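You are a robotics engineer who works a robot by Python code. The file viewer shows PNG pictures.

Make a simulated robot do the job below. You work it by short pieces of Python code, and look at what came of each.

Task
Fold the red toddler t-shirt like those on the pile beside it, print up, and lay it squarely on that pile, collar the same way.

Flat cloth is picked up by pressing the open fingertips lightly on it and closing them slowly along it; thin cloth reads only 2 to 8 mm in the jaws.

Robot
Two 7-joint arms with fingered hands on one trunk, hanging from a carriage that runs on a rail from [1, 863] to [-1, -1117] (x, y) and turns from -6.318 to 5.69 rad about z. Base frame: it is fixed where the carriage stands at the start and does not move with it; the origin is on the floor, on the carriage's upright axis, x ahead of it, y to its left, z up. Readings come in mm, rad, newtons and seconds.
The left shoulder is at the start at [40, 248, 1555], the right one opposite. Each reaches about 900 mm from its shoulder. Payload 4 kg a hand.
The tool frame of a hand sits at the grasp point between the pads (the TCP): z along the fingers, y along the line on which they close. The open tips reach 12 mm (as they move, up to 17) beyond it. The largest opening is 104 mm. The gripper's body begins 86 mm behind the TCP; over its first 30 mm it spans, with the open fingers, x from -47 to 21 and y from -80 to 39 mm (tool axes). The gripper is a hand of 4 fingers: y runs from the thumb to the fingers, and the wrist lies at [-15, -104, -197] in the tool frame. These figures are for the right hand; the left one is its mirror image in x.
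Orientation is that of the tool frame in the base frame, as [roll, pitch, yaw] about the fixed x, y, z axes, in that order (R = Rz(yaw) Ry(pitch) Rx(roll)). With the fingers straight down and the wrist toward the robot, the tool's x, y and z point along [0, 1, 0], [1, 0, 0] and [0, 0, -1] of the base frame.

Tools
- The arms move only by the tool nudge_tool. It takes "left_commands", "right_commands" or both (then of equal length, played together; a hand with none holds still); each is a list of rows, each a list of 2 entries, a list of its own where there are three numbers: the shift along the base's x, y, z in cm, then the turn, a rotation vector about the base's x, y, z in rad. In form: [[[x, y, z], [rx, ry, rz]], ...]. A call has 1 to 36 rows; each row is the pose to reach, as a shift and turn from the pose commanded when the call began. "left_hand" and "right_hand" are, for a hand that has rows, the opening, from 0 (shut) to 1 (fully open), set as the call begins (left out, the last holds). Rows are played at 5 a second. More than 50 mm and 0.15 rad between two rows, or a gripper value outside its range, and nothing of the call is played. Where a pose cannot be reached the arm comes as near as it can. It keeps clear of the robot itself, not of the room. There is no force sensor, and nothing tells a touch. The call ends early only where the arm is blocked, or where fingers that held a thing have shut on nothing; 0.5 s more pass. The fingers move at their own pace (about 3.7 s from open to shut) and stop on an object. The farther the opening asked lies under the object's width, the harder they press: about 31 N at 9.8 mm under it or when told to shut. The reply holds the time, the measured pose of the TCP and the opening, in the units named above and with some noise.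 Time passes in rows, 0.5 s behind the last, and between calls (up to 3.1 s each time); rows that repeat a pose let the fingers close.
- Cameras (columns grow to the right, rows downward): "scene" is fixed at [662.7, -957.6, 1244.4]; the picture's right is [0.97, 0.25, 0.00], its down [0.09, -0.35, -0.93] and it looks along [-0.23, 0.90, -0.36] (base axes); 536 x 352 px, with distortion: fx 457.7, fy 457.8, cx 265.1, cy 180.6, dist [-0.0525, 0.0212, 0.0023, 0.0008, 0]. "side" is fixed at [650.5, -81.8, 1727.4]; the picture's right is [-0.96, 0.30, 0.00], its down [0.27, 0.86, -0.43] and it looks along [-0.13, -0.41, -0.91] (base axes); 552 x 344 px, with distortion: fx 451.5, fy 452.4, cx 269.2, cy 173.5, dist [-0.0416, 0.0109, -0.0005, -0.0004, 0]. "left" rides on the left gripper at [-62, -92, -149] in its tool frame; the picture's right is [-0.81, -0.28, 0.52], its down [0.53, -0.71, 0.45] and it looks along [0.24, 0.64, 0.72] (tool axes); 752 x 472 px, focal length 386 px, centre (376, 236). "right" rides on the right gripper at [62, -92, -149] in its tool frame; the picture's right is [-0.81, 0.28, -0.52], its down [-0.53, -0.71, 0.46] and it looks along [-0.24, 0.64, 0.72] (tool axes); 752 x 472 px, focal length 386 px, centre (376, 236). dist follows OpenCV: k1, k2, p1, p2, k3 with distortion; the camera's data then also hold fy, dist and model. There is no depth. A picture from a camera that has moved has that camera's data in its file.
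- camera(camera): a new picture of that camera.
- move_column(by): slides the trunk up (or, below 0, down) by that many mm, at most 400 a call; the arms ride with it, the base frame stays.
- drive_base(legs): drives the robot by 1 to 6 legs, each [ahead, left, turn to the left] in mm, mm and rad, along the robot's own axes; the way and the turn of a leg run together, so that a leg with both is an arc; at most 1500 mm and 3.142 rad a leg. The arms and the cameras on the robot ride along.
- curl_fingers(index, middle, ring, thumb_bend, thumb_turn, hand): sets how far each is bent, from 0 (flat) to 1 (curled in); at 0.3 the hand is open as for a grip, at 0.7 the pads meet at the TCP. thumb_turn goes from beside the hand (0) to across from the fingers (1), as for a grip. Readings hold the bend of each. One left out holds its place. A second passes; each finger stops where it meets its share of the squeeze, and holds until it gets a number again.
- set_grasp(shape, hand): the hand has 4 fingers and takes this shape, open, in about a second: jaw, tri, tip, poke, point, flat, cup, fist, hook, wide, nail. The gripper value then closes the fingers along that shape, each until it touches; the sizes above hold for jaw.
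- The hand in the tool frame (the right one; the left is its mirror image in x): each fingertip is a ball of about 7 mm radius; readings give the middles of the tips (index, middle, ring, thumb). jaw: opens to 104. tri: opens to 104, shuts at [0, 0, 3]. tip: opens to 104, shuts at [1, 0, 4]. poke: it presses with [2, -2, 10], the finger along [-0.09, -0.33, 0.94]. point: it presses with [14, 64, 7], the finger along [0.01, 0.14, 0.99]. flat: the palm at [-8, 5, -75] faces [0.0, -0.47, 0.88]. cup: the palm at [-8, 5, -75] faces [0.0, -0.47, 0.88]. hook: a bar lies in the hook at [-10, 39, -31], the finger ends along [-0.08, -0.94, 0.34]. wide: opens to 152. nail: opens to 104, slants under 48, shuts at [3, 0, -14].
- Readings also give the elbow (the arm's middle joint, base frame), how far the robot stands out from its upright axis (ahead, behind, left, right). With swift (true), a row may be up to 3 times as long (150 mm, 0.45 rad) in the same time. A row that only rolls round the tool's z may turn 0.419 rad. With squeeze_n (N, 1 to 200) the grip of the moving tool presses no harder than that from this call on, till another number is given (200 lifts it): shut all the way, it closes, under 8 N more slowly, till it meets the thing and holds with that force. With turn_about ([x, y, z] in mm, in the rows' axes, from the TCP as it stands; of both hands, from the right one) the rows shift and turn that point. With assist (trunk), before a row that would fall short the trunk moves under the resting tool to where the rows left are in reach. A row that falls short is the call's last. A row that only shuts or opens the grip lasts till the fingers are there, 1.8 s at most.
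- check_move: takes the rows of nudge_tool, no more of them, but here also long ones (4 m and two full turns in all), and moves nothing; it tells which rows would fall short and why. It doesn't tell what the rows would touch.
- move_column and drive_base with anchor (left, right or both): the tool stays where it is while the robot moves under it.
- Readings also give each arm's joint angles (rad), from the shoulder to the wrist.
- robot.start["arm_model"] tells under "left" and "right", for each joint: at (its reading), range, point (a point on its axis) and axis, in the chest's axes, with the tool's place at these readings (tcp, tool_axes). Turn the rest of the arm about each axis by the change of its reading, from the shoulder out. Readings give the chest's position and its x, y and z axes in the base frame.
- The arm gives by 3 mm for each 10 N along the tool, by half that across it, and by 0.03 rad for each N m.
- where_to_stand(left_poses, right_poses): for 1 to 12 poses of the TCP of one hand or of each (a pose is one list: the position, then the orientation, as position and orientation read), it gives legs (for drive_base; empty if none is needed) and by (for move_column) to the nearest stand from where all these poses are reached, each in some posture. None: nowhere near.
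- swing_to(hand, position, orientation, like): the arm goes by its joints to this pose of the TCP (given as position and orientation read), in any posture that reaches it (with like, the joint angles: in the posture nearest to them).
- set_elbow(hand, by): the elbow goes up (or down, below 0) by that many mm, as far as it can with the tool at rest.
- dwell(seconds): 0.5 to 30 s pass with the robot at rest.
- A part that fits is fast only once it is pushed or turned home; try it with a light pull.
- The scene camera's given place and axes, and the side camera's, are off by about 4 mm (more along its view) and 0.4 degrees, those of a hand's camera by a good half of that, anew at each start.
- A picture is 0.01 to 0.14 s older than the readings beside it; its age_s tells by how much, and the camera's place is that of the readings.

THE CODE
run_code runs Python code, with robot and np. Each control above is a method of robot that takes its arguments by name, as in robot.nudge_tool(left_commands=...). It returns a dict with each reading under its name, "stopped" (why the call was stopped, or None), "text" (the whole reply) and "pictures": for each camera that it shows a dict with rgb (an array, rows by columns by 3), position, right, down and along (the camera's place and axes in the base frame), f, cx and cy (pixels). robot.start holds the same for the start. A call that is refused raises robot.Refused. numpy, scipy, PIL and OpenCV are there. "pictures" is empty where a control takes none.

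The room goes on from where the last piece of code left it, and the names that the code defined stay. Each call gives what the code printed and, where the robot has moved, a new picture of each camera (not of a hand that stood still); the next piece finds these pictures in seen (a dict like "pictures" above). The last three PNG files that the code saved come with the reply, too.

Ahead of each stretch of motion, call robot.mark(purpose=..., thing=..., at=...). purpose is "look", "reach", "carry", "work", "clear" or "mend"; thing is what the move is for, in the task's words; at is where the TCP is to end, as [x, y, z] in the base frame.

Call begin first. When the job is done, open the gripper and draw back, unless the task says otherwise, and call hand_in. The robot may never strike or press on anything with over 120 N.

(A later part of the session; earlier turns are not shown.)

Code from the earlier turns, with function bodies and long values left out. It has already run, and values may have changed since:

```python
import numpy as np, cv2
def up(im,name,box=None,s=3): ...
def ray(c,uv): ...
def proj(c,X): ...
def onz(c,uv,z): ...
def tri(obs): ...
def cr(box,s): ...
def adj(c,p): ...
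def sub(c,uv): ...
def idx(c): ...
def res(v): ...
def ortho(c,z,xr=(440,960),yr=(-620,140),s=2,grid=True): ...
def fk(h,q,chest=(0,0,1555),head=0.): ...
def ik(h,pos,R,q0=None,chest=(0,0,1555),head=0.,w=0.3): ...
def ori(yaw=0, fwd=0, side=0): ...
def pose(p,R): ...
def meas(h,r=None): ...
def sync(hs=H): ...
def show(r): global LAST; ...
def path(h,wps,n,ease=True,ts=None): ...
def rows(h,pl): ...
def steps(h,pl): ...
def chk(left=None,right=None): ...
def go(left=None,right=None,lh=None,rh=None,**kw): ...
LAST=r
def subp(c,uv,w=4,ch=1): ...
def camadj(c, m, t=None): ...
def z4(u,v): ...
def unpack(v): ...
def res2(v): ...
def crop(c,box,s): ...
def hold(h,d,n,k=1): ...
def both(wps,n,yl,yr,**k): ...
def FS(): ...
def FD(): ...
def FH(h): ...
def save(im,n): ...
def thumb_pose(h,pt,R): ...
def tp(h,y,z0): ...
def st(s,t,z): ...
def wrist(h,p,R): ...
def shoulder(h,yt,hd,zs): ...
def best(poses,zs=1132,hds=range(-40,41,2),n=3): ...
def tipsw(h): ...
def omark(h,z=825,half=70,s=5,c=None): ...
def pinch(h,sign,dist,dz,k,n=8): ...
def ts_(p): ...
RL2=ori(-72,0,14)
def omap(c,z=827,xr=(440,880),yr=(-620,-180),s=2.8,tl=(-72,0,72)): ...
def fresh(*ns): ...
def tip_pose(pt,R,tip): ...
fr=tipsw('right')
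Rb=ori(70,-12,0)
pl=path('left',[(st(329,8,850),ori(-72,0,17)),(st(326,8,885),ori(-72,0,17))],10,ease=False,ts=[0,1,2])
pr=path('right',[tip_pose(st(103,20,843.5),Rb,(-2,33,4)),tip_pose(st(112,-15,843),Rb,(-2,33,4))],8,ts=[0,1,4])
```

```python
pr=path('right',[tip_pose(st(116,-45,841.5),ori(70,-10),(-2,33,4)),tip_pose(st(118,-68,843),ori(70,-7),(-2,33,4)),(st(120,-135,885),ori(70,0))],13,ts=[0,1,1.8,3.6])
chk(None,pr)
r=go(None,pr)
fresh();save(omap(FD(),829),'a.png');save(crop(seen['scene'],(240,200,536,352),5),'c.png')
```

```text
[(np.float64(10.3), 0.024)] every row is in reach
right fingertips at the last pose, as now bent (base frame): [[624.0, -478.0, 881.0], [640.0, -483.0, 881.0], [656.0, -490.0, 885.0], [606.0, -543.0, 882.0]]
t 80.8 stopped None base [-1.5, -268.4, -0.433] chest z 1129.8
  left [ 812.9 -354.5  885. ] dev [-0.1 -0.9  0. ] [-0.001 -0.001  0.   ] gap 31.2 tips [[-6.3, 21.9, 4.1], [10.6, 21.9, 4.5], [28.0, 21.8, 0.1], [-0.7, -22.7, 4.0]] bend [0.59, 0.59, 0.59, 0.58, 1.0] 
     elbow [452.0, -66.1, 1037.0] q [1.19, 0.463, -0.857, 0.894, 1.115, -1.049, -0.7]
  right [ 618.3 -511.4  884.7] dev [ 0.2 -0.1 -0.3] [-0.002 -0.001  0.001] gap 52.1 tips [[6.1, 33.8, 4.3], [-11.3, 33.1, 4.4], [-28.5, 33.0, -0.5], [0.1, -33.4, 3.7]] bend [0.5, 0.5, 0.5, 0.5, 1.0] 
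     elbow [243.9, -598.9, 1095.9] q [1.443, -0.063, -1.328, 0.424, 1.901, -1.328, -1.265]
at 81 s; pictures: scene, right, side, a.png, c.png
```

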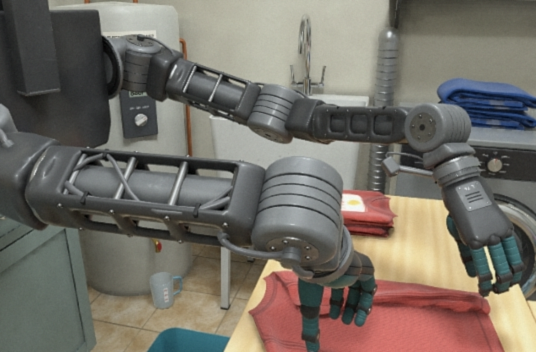

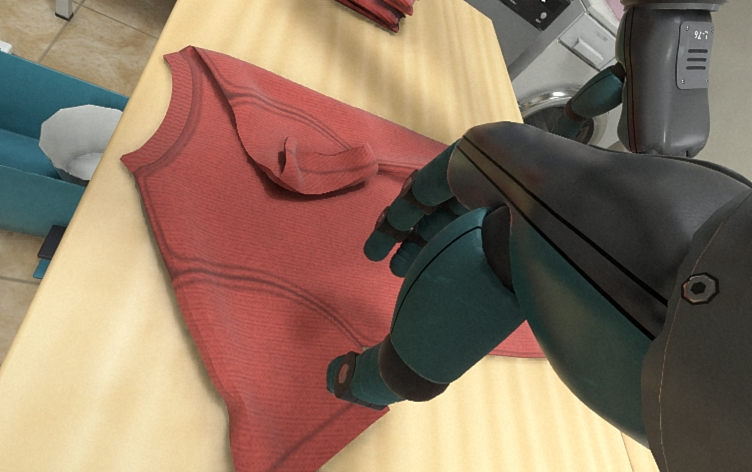

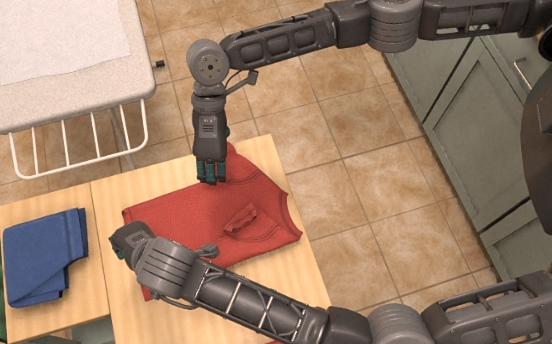

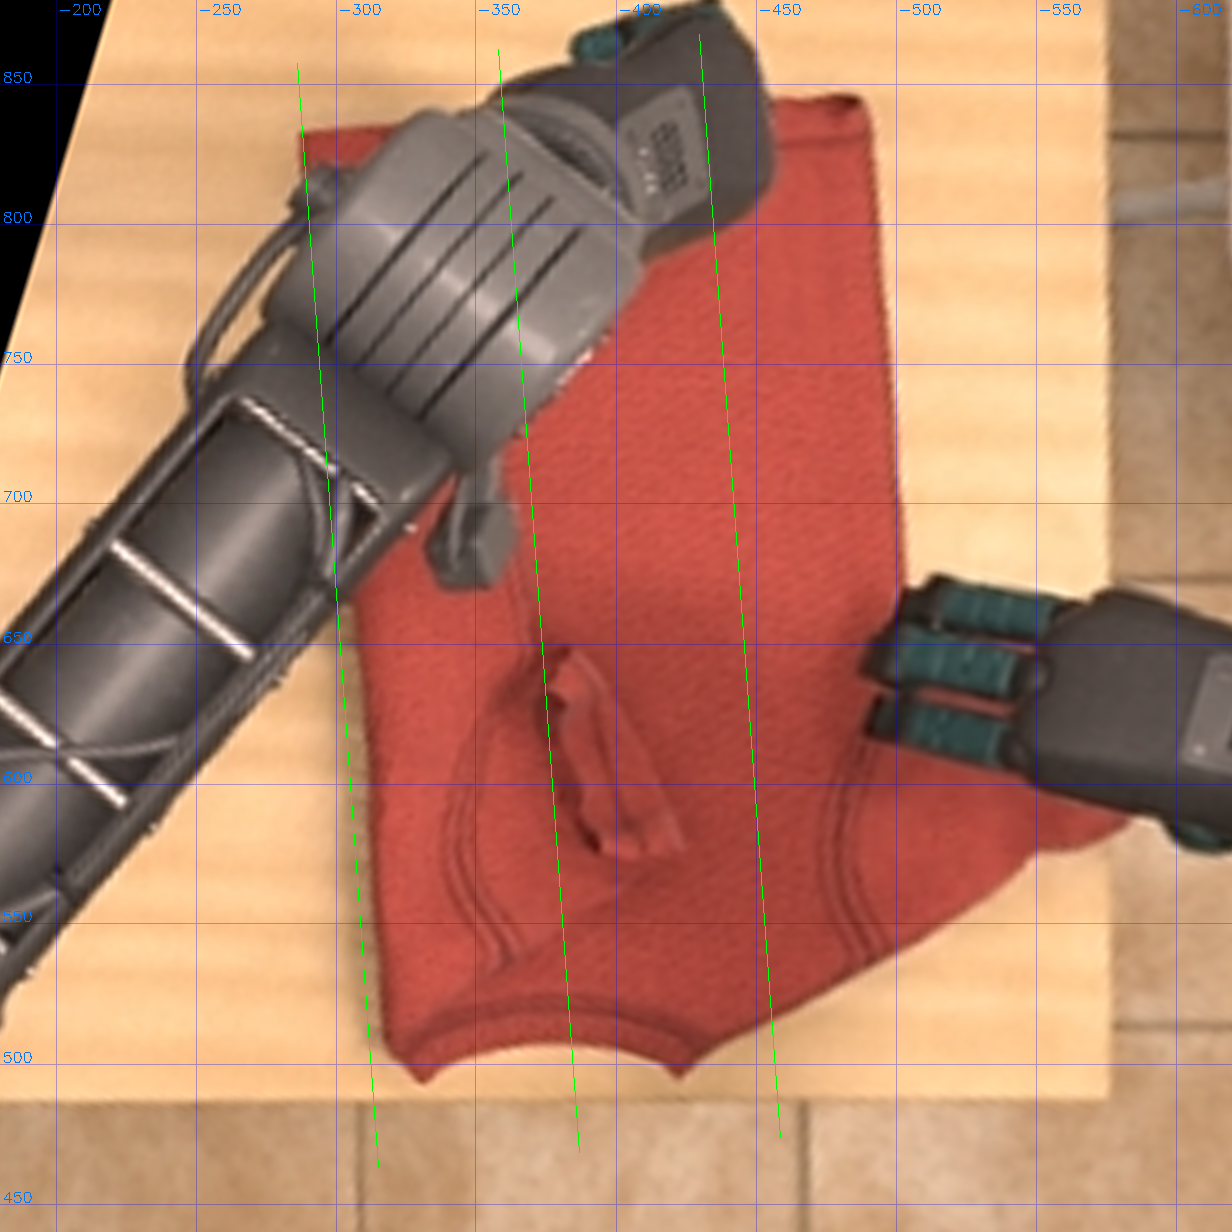

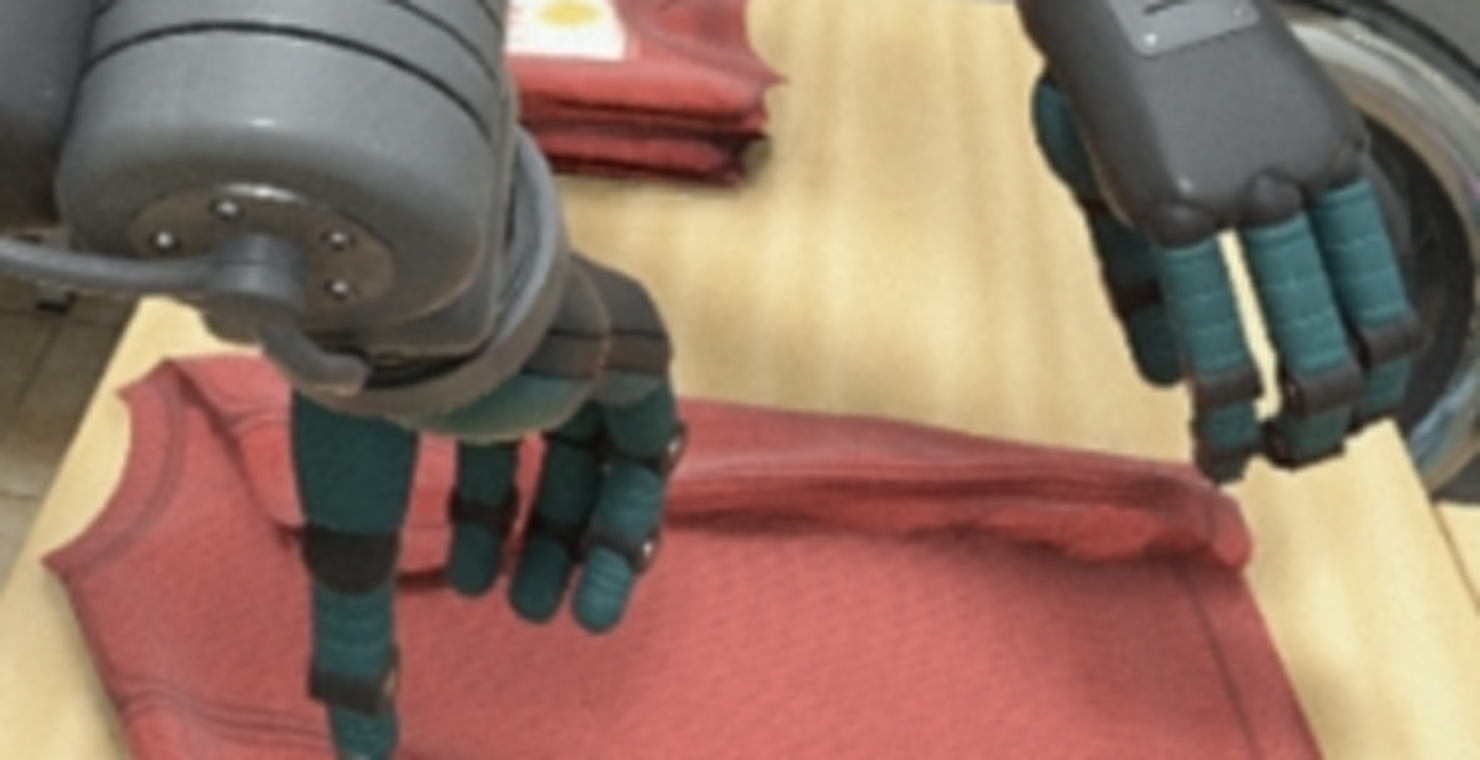

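```python
RL=ori(-70,0,6);RR=ori(70,0,0)
print(wrist('right',np.zeros(3),ori(70,0,-6)).round(),wrist('right',np.zeros(3),ori(70,0,6)).round())
RR=ori(70,0,-6)
B=[('left',st(328,-114,833),RL),('left',st(328,-20,850),RL),('right',st(109,-170,833),RR),('right',st(109,-10,850),ori(70,0,-10)),('right',st(118,85,850),ori(70,14,-10))]
bs=best(B,zs=1130,n=6);print(bs)
for _,hd,yt in bs[:3]:
  print(hd,yt)
  for h,p,R in B:
    q,e=ik(h,p,R,np.array(LAST[h+'_joint angles']),(0,yt,1130),np.radians(hd));print('  ',h,q.round(2),round(e,1))
save(omap(FH('right'),826,(480,720),(-620,-380),4),'b.png')
```

```text
[-41. -96. 197.] [  -2. -110.  194.]
[(664, -28, -400), (666, -30, -390), (666, -26, -430), (668, -24, -450), (672, -22, -470), (674, -32, -390)]
-28 -400
   left [ 1.19  0.44 -0.77  0.61  1.25 -1.08 -0.85] 0.0
   left [ 1.06  0.69 -0.72  0.9   1.33 -1.16 -0.83] 0.0
   right [ 1.34 -0.12 -1.42  0.69  1.79 -1.07 -1.09] 0.0
   right [ 1.37 -0.33 -1.51  0.76  1.65 -0.91 -0.78] 0.0
   right [ 1.31 -0.38 -1.57  0.8   1.81 -0.63 -0.86] 11.9
-30 -390
   left [ 1.16  0.49 -0.77  0.68  1.25 -1.08 -0.8 ] 0.0
   left [ 1.03  0.74 -0.71  0.95  1.34 -1.15 -0.79] 0.0
   right [ 1.35 -0.2  -1.4   0.57  1.81 -1.09 -1.17] 0.0
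   right [ 1.37 -0.37 -1.51  0.71  1.67 -0.92 -0.84] 0.0
   right [ 1.3  -0.38 -1.57  0.82  1.82 -0.62 -0.88] 16.4
-26 -430
   left [ 1.19  0.44 -0.76  0.6   1.27 -1.09 -0.9 ] 0.0
   left [ 1.07  0.68 -0.71  0.87  1.35 -1.18 -0.89] 0.0
   right [ 1.34 -0.09 -1.43  0.77  1.76 -1.03 -1.  ] 0.0
   right [ 1.37 -0.36 -1.53  0.75  1.63 -0.89 -0.72] 0.0
   right [ 1.3  -0.38 -1.57  0.82  1.73 -0.59 -0.77] 17.0
at 81 s; pictures: b.png
```

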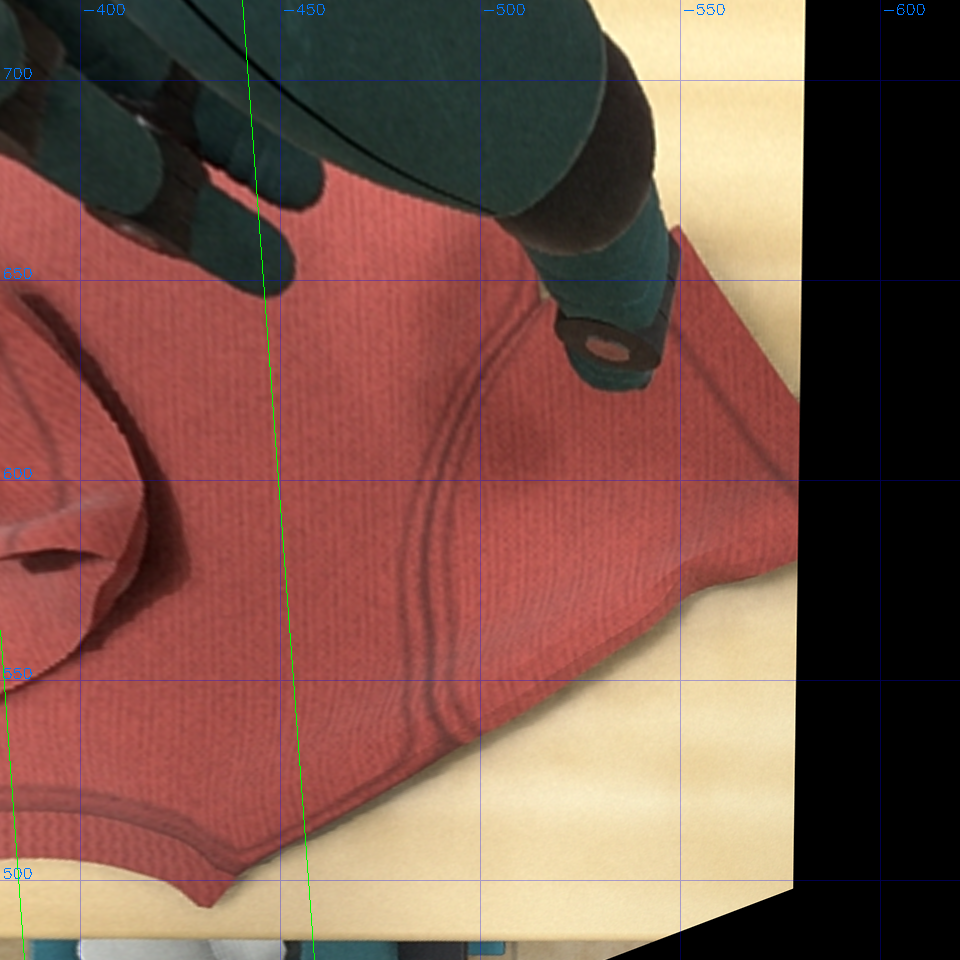

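```python
robot.mark(purpose='reach',thing='right cuff and hem corner of the red t-shirt',at=[608,-547,834])
hd=LAST['robot x, y, heading'][2];dy=-140
r=robot.drive_base(legs=[[dy*np.sin(hd),dy*np.cos(hd),0],[0,0,-0.035]],anchor='right');show(r);sync()
pl=path('left',[(st(326,-113,866),RL)],8);pr=path('right',[((607,-548,866),RR)],8)
chk(pl,pr)
r=go(pl,pr,0.28,0.32)
fresh();save(np.hstack([omark('left',824),omark('right',826)]),'a.png')
```

```text
t 85.2 stopped None base [-0.5, -408.1, -0.464] chest z 1128.8
  left [ 809.5 -522.4  885.5] dev [  -3.5 -168.8    0.5] [-0.002  0.    -0.035] gap 31.2 tips [[-6.3, 21.9, 4.1], [10.6, 21.9, 4.5], [28.0, 21.8, 0.1], [-0.7, -22.7, 4.0]] bend [0.59, 0.59, 0.59, 0.58, 1.0] 
     elbow [459.0, -222.0, 1036.1] q [1.192, 0.464, -0.857, 0.894, 1.115, -1.051, -0.7]
  right [ 618.7 -511.   884.7] dev [ 0.6  0.3 -0.3] [-0.001  0.001 -0.002] gap 52.1 tips [[6.1, 33.8, 4.3], [-11.3, 33.1, 4.4], [-28.5, 33.0, -0.5], [0.1, -33.4, 3.7]] bend [0.5, 0.5, 0.5, 0.5, 1.0] 
     elbow [247.9, -664.9, 1098.0] q [1.449, -0.319, -1.379, 0.386, 1.878, -1.216, -1.101]
[(np.float64(8.4), 0.032), (np.float64(6.8), 0.016)] every row is in reach
left fingertips at the last pose, as now bent (base frame): [[824.0, -497.0, 861.0], [840.0, -492.0, 863.0], [855.0, -486.0, 869.0], [814.0, -453.0, 863.0]]
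right fingertips at the last pose, as now bent (base frame): [[613.0, -515.0, 861.0], [629.0, -520.0, 863.0], [644.0, -527.0, 869.0], [595.0, -580.0, 863.0]]
t 87.4 stopped None base [-0.4, -408.1, -0.465] chest z 1128.8
  left [ 822.1 -474.8  865.4] dev [ 0.2 -0.5 -0.6] [-0.    -0.004 -0.003] gap 31.2 tips [[-6.3, 21.9, 4.1], [10.6, 21.9, 4.5], [28.0, 21.8, 0.1], [-0.7, -22.7, 4.0]] bend [0.59, 0.59, 0.59, 0.58, 1.0] 
     elbow [462.0, -228.2, 1046.2] q [1.223, 0.445, -0.771, 0.654, 1.246, -1.131, -0.817]
  right [ 606.8 -547.9  866.3] dev [-0.2  0.1  0.3] [-0.002 -0.001 -0.002] gap 33.4 tips [[6.2, 22.9, 4.0], [-11.1, 24.2, 4.3], [-28.4, 24.2, -0.4], [-0.4, -23.3, 2.4]] bend [0.58, 0.58, 0.57, 0.57, 1.0] 
     elbow [229.2, -749.1, 1074.9] q [1.389, -0.049, -1.419, 0.82, 1.782, -1.077, -0.984]
at 87 s; pictures: scene, right, left, side, a.png
```

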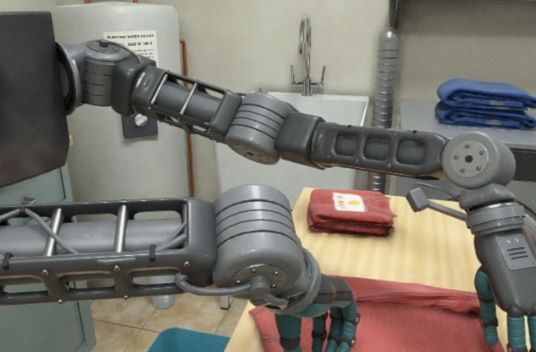

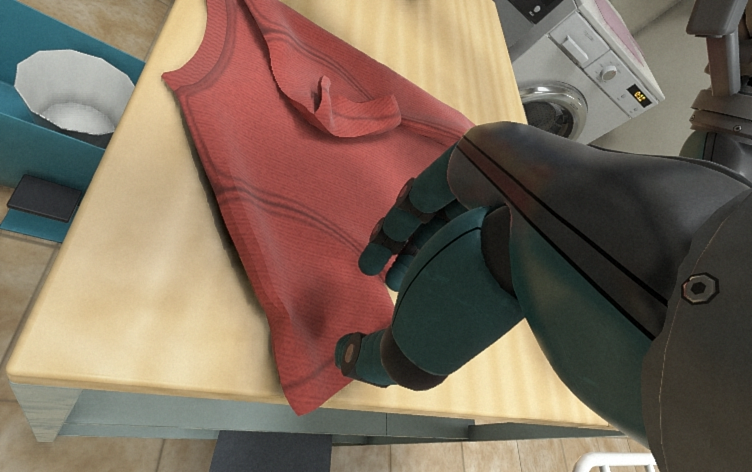

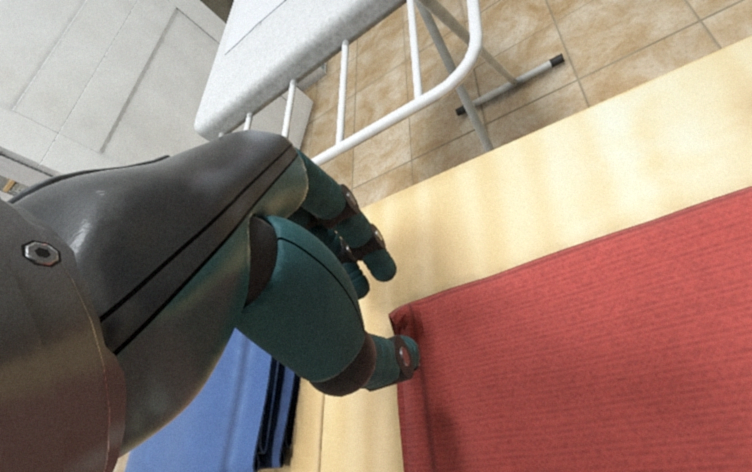

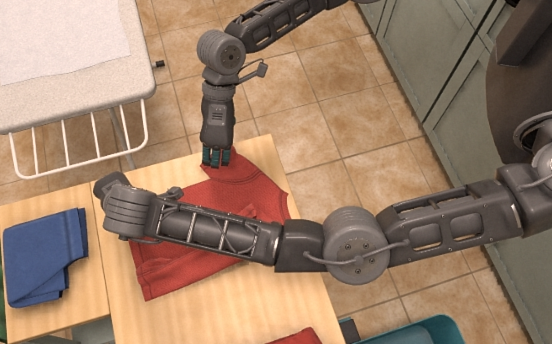

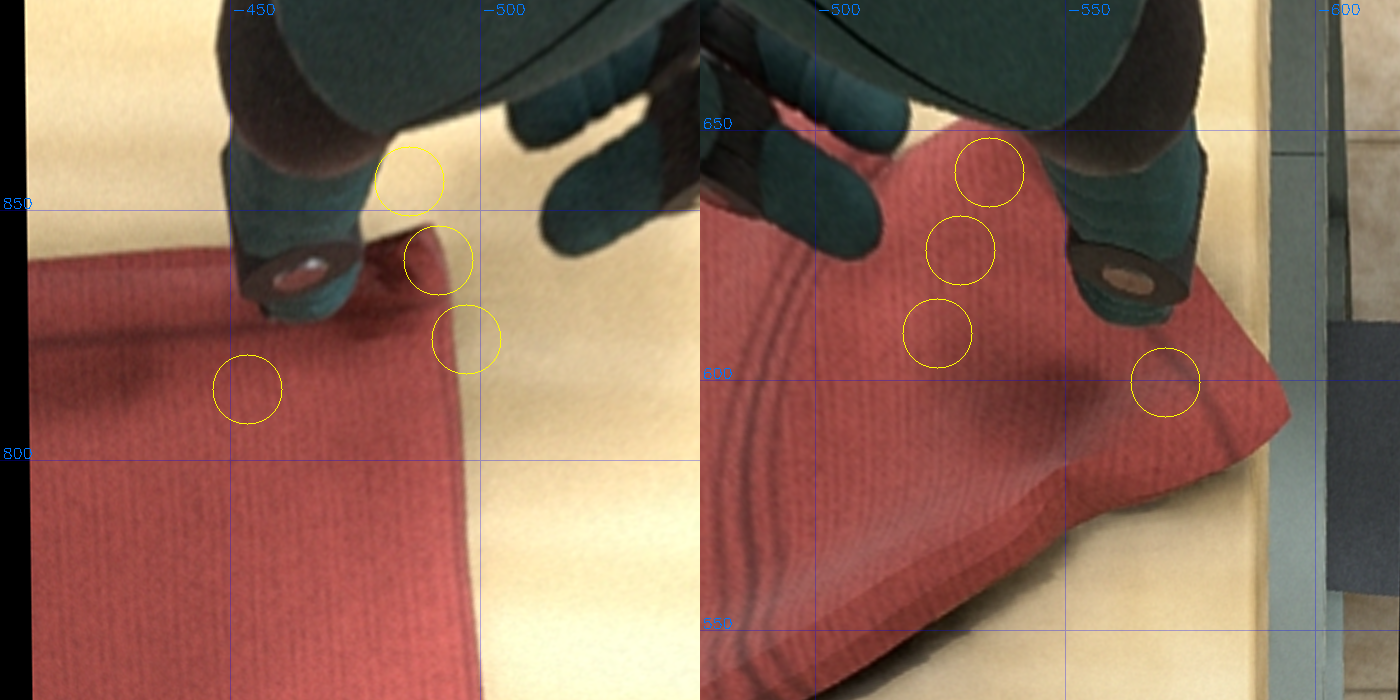

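```python
pl=path('left',[((817,-475.5,832),RL)],6);pr=path('right',[((609,-553,834),RR)],6)
r=go(pl,pr)
```

```text
t 89.2 stopped None base [-0.4, -408.1, -0.465] chest z 1128.8
  left [ 816.8 -475.2  831.7] dev [-0.2  0.3 -0.3] [ 0.001 -0.003 -0.001] gap 28.9 tips [[-6.4, 19.6, 3.7], [11.3, 19.2, 3.1], [27.4, 17.0, 0.0], [-0.2, -16.2, 0.3]] bend [0.62, 0.61, 0.63, 0.6, 1.0] 
     elbow [456.9, -226.0, 1030.0] q [1.166, 0.443, -0.764, 0.663, 1.241, -1.084, -0.831]
  right [ 609.2 -552.5  835. ] dev [0.2 0.5 1. ] [-0.003 -0.003 -0.002] gap 33.8 tips [[6.2, 22.9, 4.0], [-11.1, 24.2, 4.3], [-28.4, 24.2, -0.4], [-0.4, -23.3, 2.4]] bend [0.58, 0.58, 0.57, 0.57, 1.0] 
     elbow [228.0, -740.9, 1059.1] q [1.339, -0.07, -1.414, 0.761, 1.768, -1.056, -1.045]
at 89 s; pictures: scene, right, left, side
```

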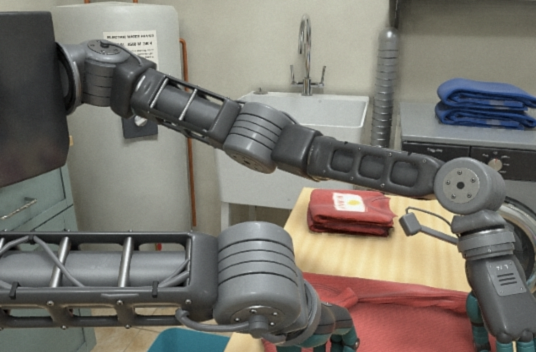

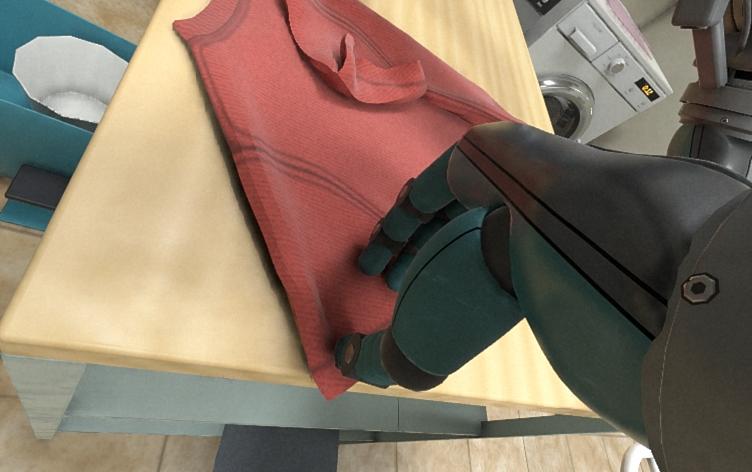

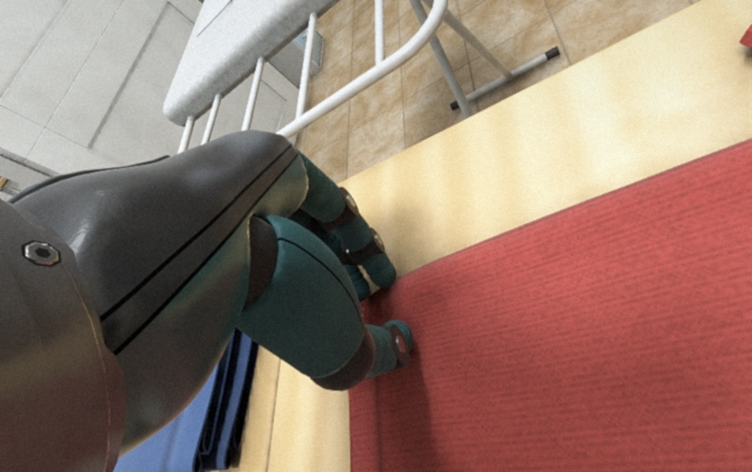

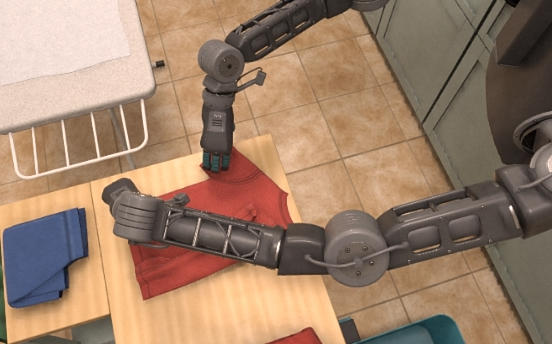

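```python
r=go(pinch('left',-1,8,-0.5,4),pinch('right',1,15,-0.8,6),0,0)
fresh();save(np.hstack([crop(seen['left'],(300,220,520,400),3.5),crop(seen['right'],(260,220,480,400),3.5)]),'a.png')
print(ts_(meas('left')[0]),ts_(meas('right')[0]))
```

```text
t 91.9 stopped None base [-0.4, -408.1, -0.465] chest z 1128.8
  left [ 814.1 -468.   831.6] dev [-0.2 -0.   0.1] [-0.    -0.004 -0.003] gap 1.5 tips [[-6.2, 8.2, 4.0], [12.2, 2.5, 1.9], [28.2, 1.6, -0.5], [1.2, 7.6, -3.3]] bend [0.7, 0.71, 0.71, 0.76, 1.0] 
     elbow [456.0, -215.0, 1025.1] q [1.141, 0.473, -0.759, 0.716, 1.243, -1.091, -0.815]
  right [ 614.5 -539.9  834.8] dev [ 0.4 -1.   1.6] [-0.006 -0.001 -0.002] gap 0.0 tips [[6.6, 0.9, 3.4], [-11.3, 2.9, 3.8], [-28.3, 0.0, 1.5], [-0.7, -9.7, 3.9]] bend [0.7, 0.71, 0.71, 0.7, 1.0] 
     elbow [233.2, -726.0, 1060.9] q [1.34, -0.12, -1.408, 0.702, 1.761, -1.056, -1.051]
[ 318.68344252 -106.12480136] [ 114.35364649 -163.21336812]
at 92 s; pictures: scene, right, left, side, a.png
```

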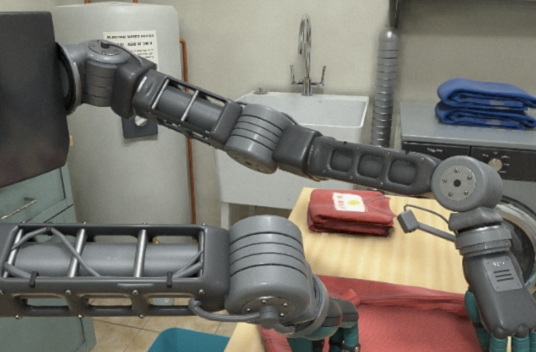

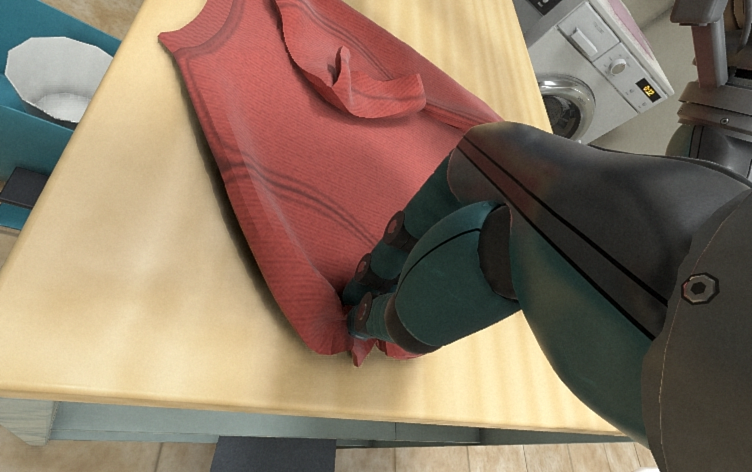

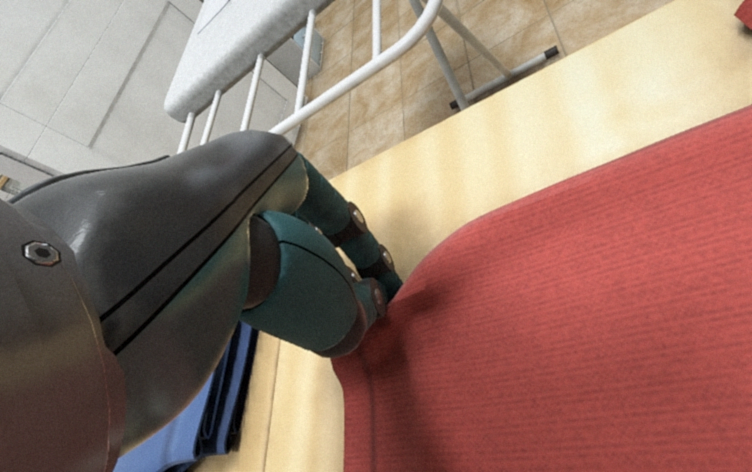

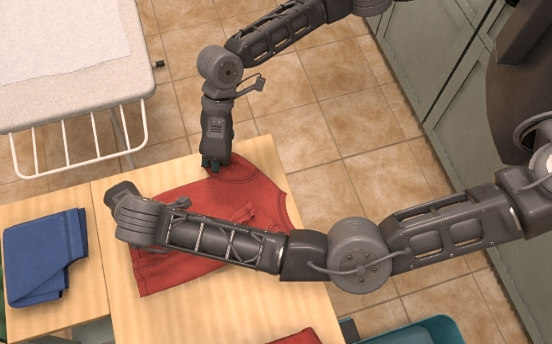

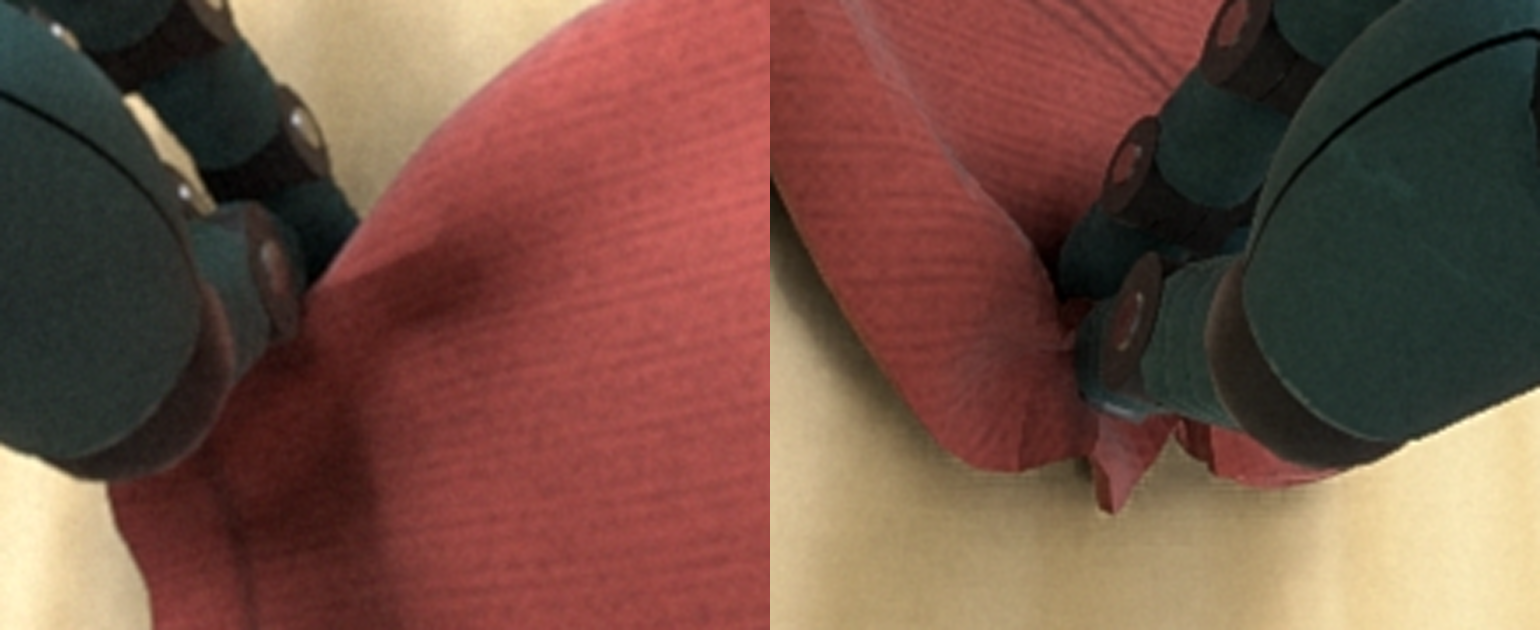

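```python
robot.mark(purpose='work',thing='red t-shirt: fold the right side onto its back',at=list(st(112,-15,850)))
pl=path('left',[(st(319,-103,848),RL),(st(319,-92,864),RL)],6,ts=[0,1,2]);pr=path('right',[(st(114,-157,858),RR),(st(114,-135,885),ori(70,0,-8))],6,ts=[0,1,2])
chk(pl,pr)
r=go(pl,pr)
```

```text
[(np.float64(7.5), 0.0), (np.float64(13.1), 0.014)] every row is in reach
left fingertips at the last pose, as now bent (base frame): [[810.0, -463.0, 860.0], [826.0, -453.0, 863.0], [840.0, -447.0, 867.0], [817.0, -462.0, 868.0]]
right fingertips at the last pose, as now bent (base frame): [[607.0, -508.0, 880.0], [623.0, -512.0, 883.0], [638.0, -521.0, 888.0], [610.0, -520.0, 881.0]]
t 93.8 stopped None base [-0.4, -408.1, -0.465] chest z 1128.8
  left [ 812.8 -454.   863.2] dev [-0.6 -0.1 -0.8] [ 0.001 -0.003 -0.002] gap 0.8 tips [[-7.4, 7.6, 4.3], [11.7, 2.4, 3.0], [27.7, 2.7, -0.4], [-0.2, 5.3, -3.9]] bend [0.69, 0.71, 0.71, 0.72, 1.0] 
     elbow [458.2, -198.1, 1031.0] q [1.152, 0.529, -0.747, 0.806, 1.241, -1.154, -0.77]
  right [ 611.1 -511.7  885.3] dev [-1.   0.1  0.3] [-0.004 -0.    -0.002] gap 0.0 tips [[6.9, 1.7, 4.3], [-9.9, 4.2, 4.4], [-28.3, 0.0, 1.5], [0.6, -7.5, 3.5]] bend [0.7, 0.71, 0.71, 0.7, 1.0] 
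     elbow [235.0, -734.0, 1085.8] q [1.426, -0.101, -1.443, 0.838, 1.761, -1.042, -0.913]
at 94 s; pictures: scene, right, left, side
```

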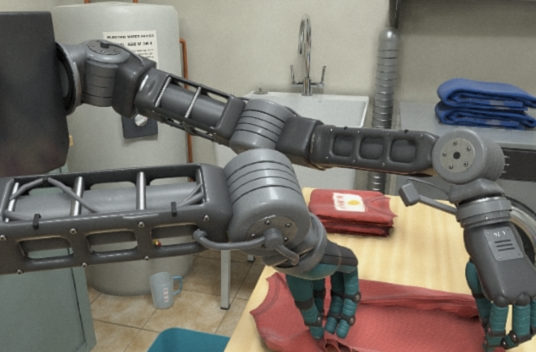

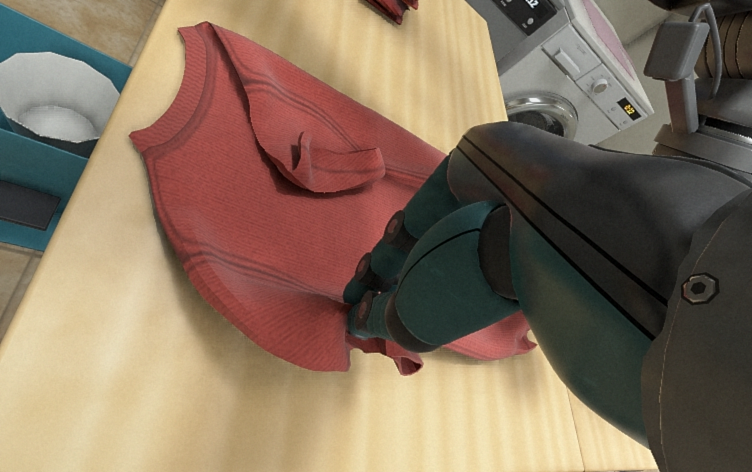

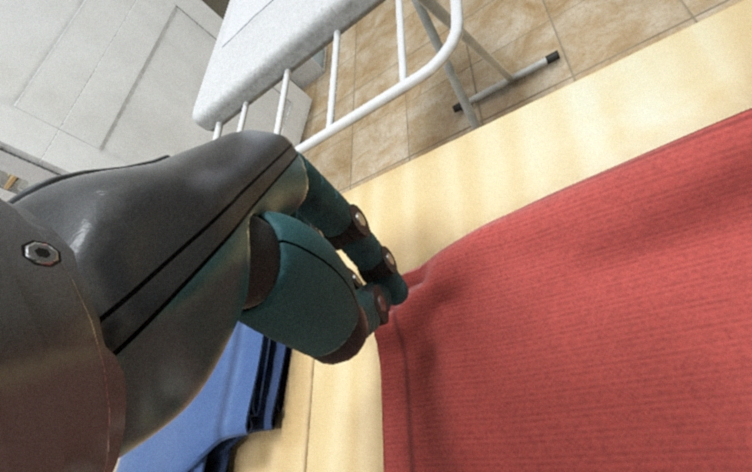

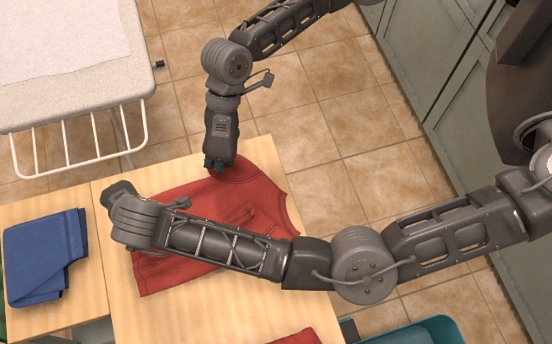

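```python
save(crop(seen['left'],(300,200,560,400),5),'a.png');save(crop(seen['right'],(380,280,580,400),6),'b.png');save(omap(FH('left'),825,(700,880),(-560,-380),5),'c.png')
```

```text
at 94 s; pictures: a.png, b.png, c.png
```

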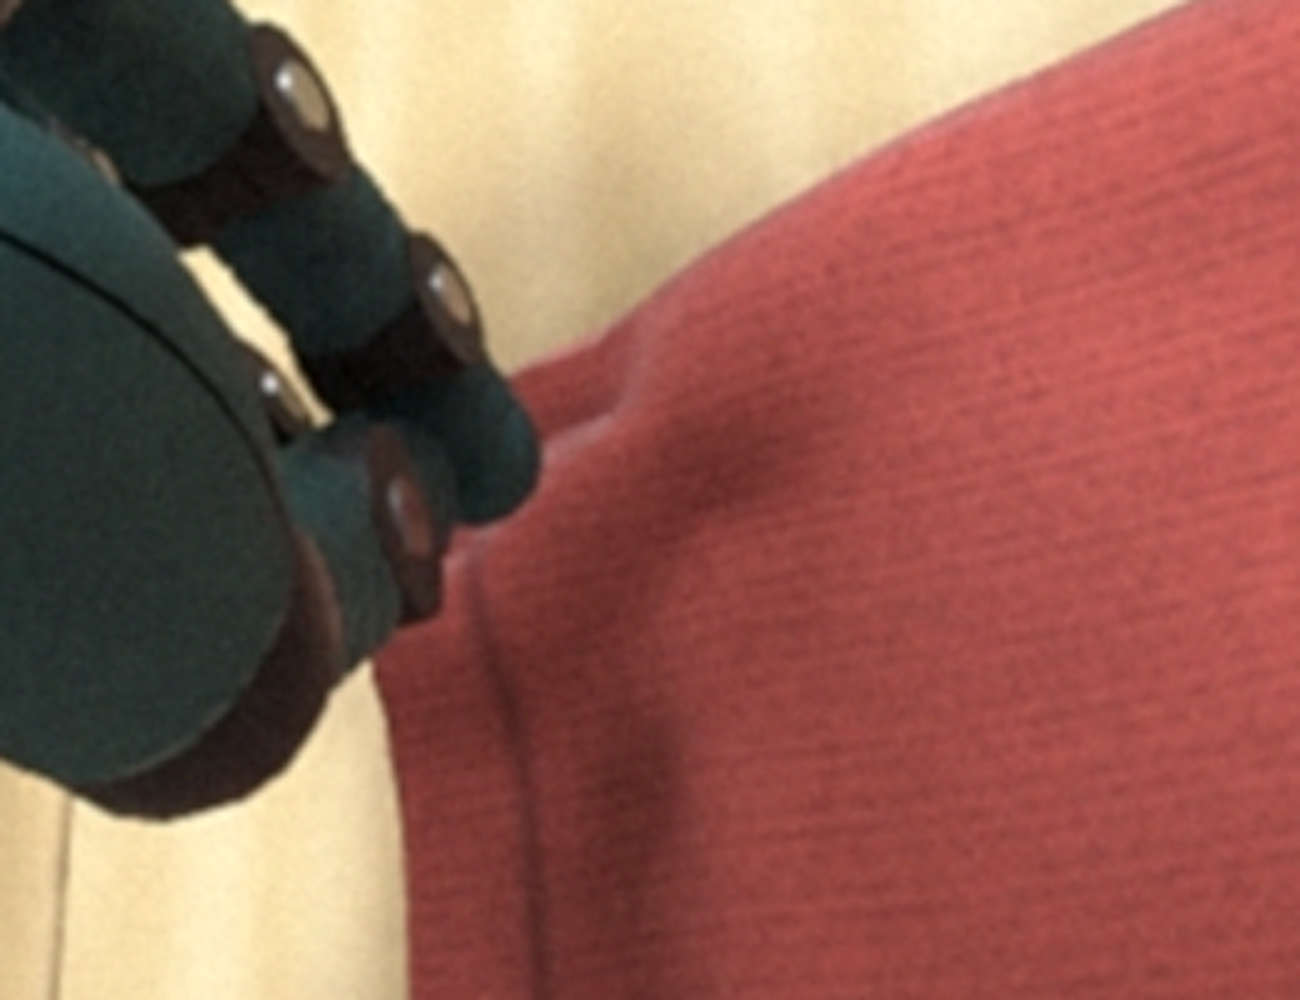

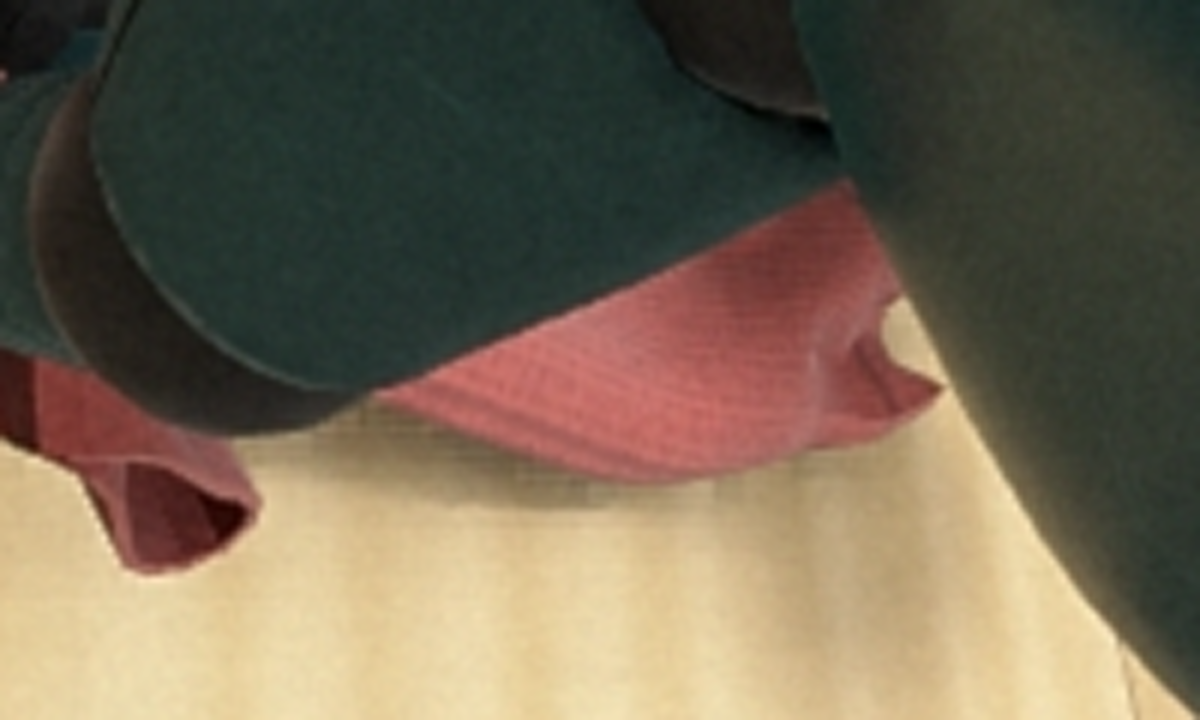

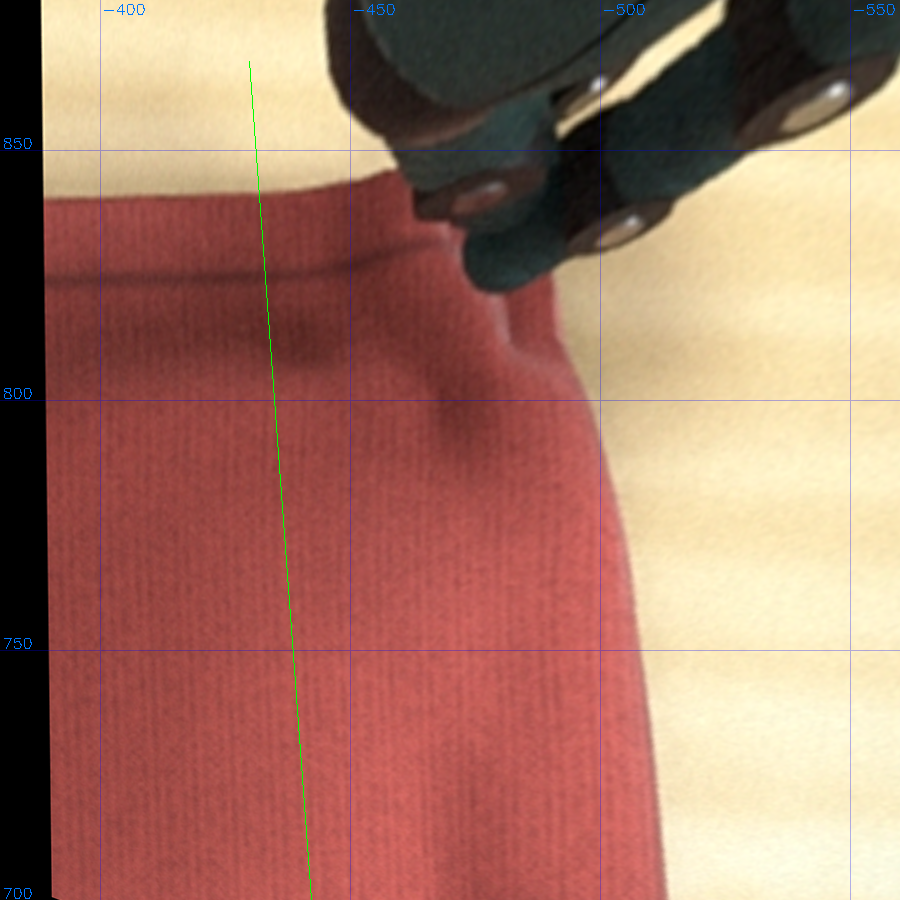

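```python
robot.mark(purpose='mend',thing='right hem corner of the red t-shirt',at=list(st(315,-112,834)))
pl=path('left',[(st(316,-112,875),RL)],8);pr=path('right',[(st(114,-100,902),ori(70,0,-8))],8)
chk(pl,pr)
r=go(pl,pr,0.4,None)
fresh()
save(crop(seen['left'],(330,160,700,440),4),'a.png');save(crop(seen['right'],(380,280,580,400),6),'b.png');save(omark('left',826,90,5),'c.png')
```

```text
[(np.float64(3.6), 0.0), (np.float64(6.1), 0.0)] every row is in reach
left fingertips at the last pose, as now bent (base frame): [[808.0, -484.0, 870.0], [823.0, -473.0, 873.0], [839.0, -468.0, 878.0], [813.0, -479.0, 879.0]]
right fingertips at the last pose, as now bent (base frame): [[604.0, -473.0, 897.0], [620.0, -477.0, 900.0], [635.0, -486.0, 905.0], [607.0, -485.0, 899.0]]
t 96.0 stopped None base [-0.4, -408.1, -0.465] chest z 1128.8
  left [ 812.2 -474.3  875. ] dev [ 0.3 -0.2  0. ] [ 0.001 -0.003 -0.002] gap 39.1 tips [[-6.2, 27.1, 5.1], [12.2, 28.0, 3.8], [26.2, 27.6, 0.2], [-0.7, -28.9, 2.9]] bend [0.54, 0.54, 0.54, 0.55, 1.0] 
     elbow [461.1, -212.9, 1038.8] q [1.189, 0.485, -0.756, 0.773, 1.22, -1.159, -0.749]
  right [ 609.6 -477.2  902.2] dev [ 0.1 -0.3  0.2] [-0.004 -0.    -0.002] gap 0.0 tips [[6.9, 1.7, 4.3], [-9.9, 4.2, 4.4], [-28.3, 0.0, 1.5], [0.6, -7.5, 3.5]] bend [0.7, 0.71, 0.71, 0.7, 1.0] 
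     elbow [241.0, -716.1, 1095.1] q [1.45, -0.157, -1.438, 0.833, 1.74, -1.044, -0.848]
at 96 s; pictures: scene, right, left, side, a.png, b.png, c.png
```

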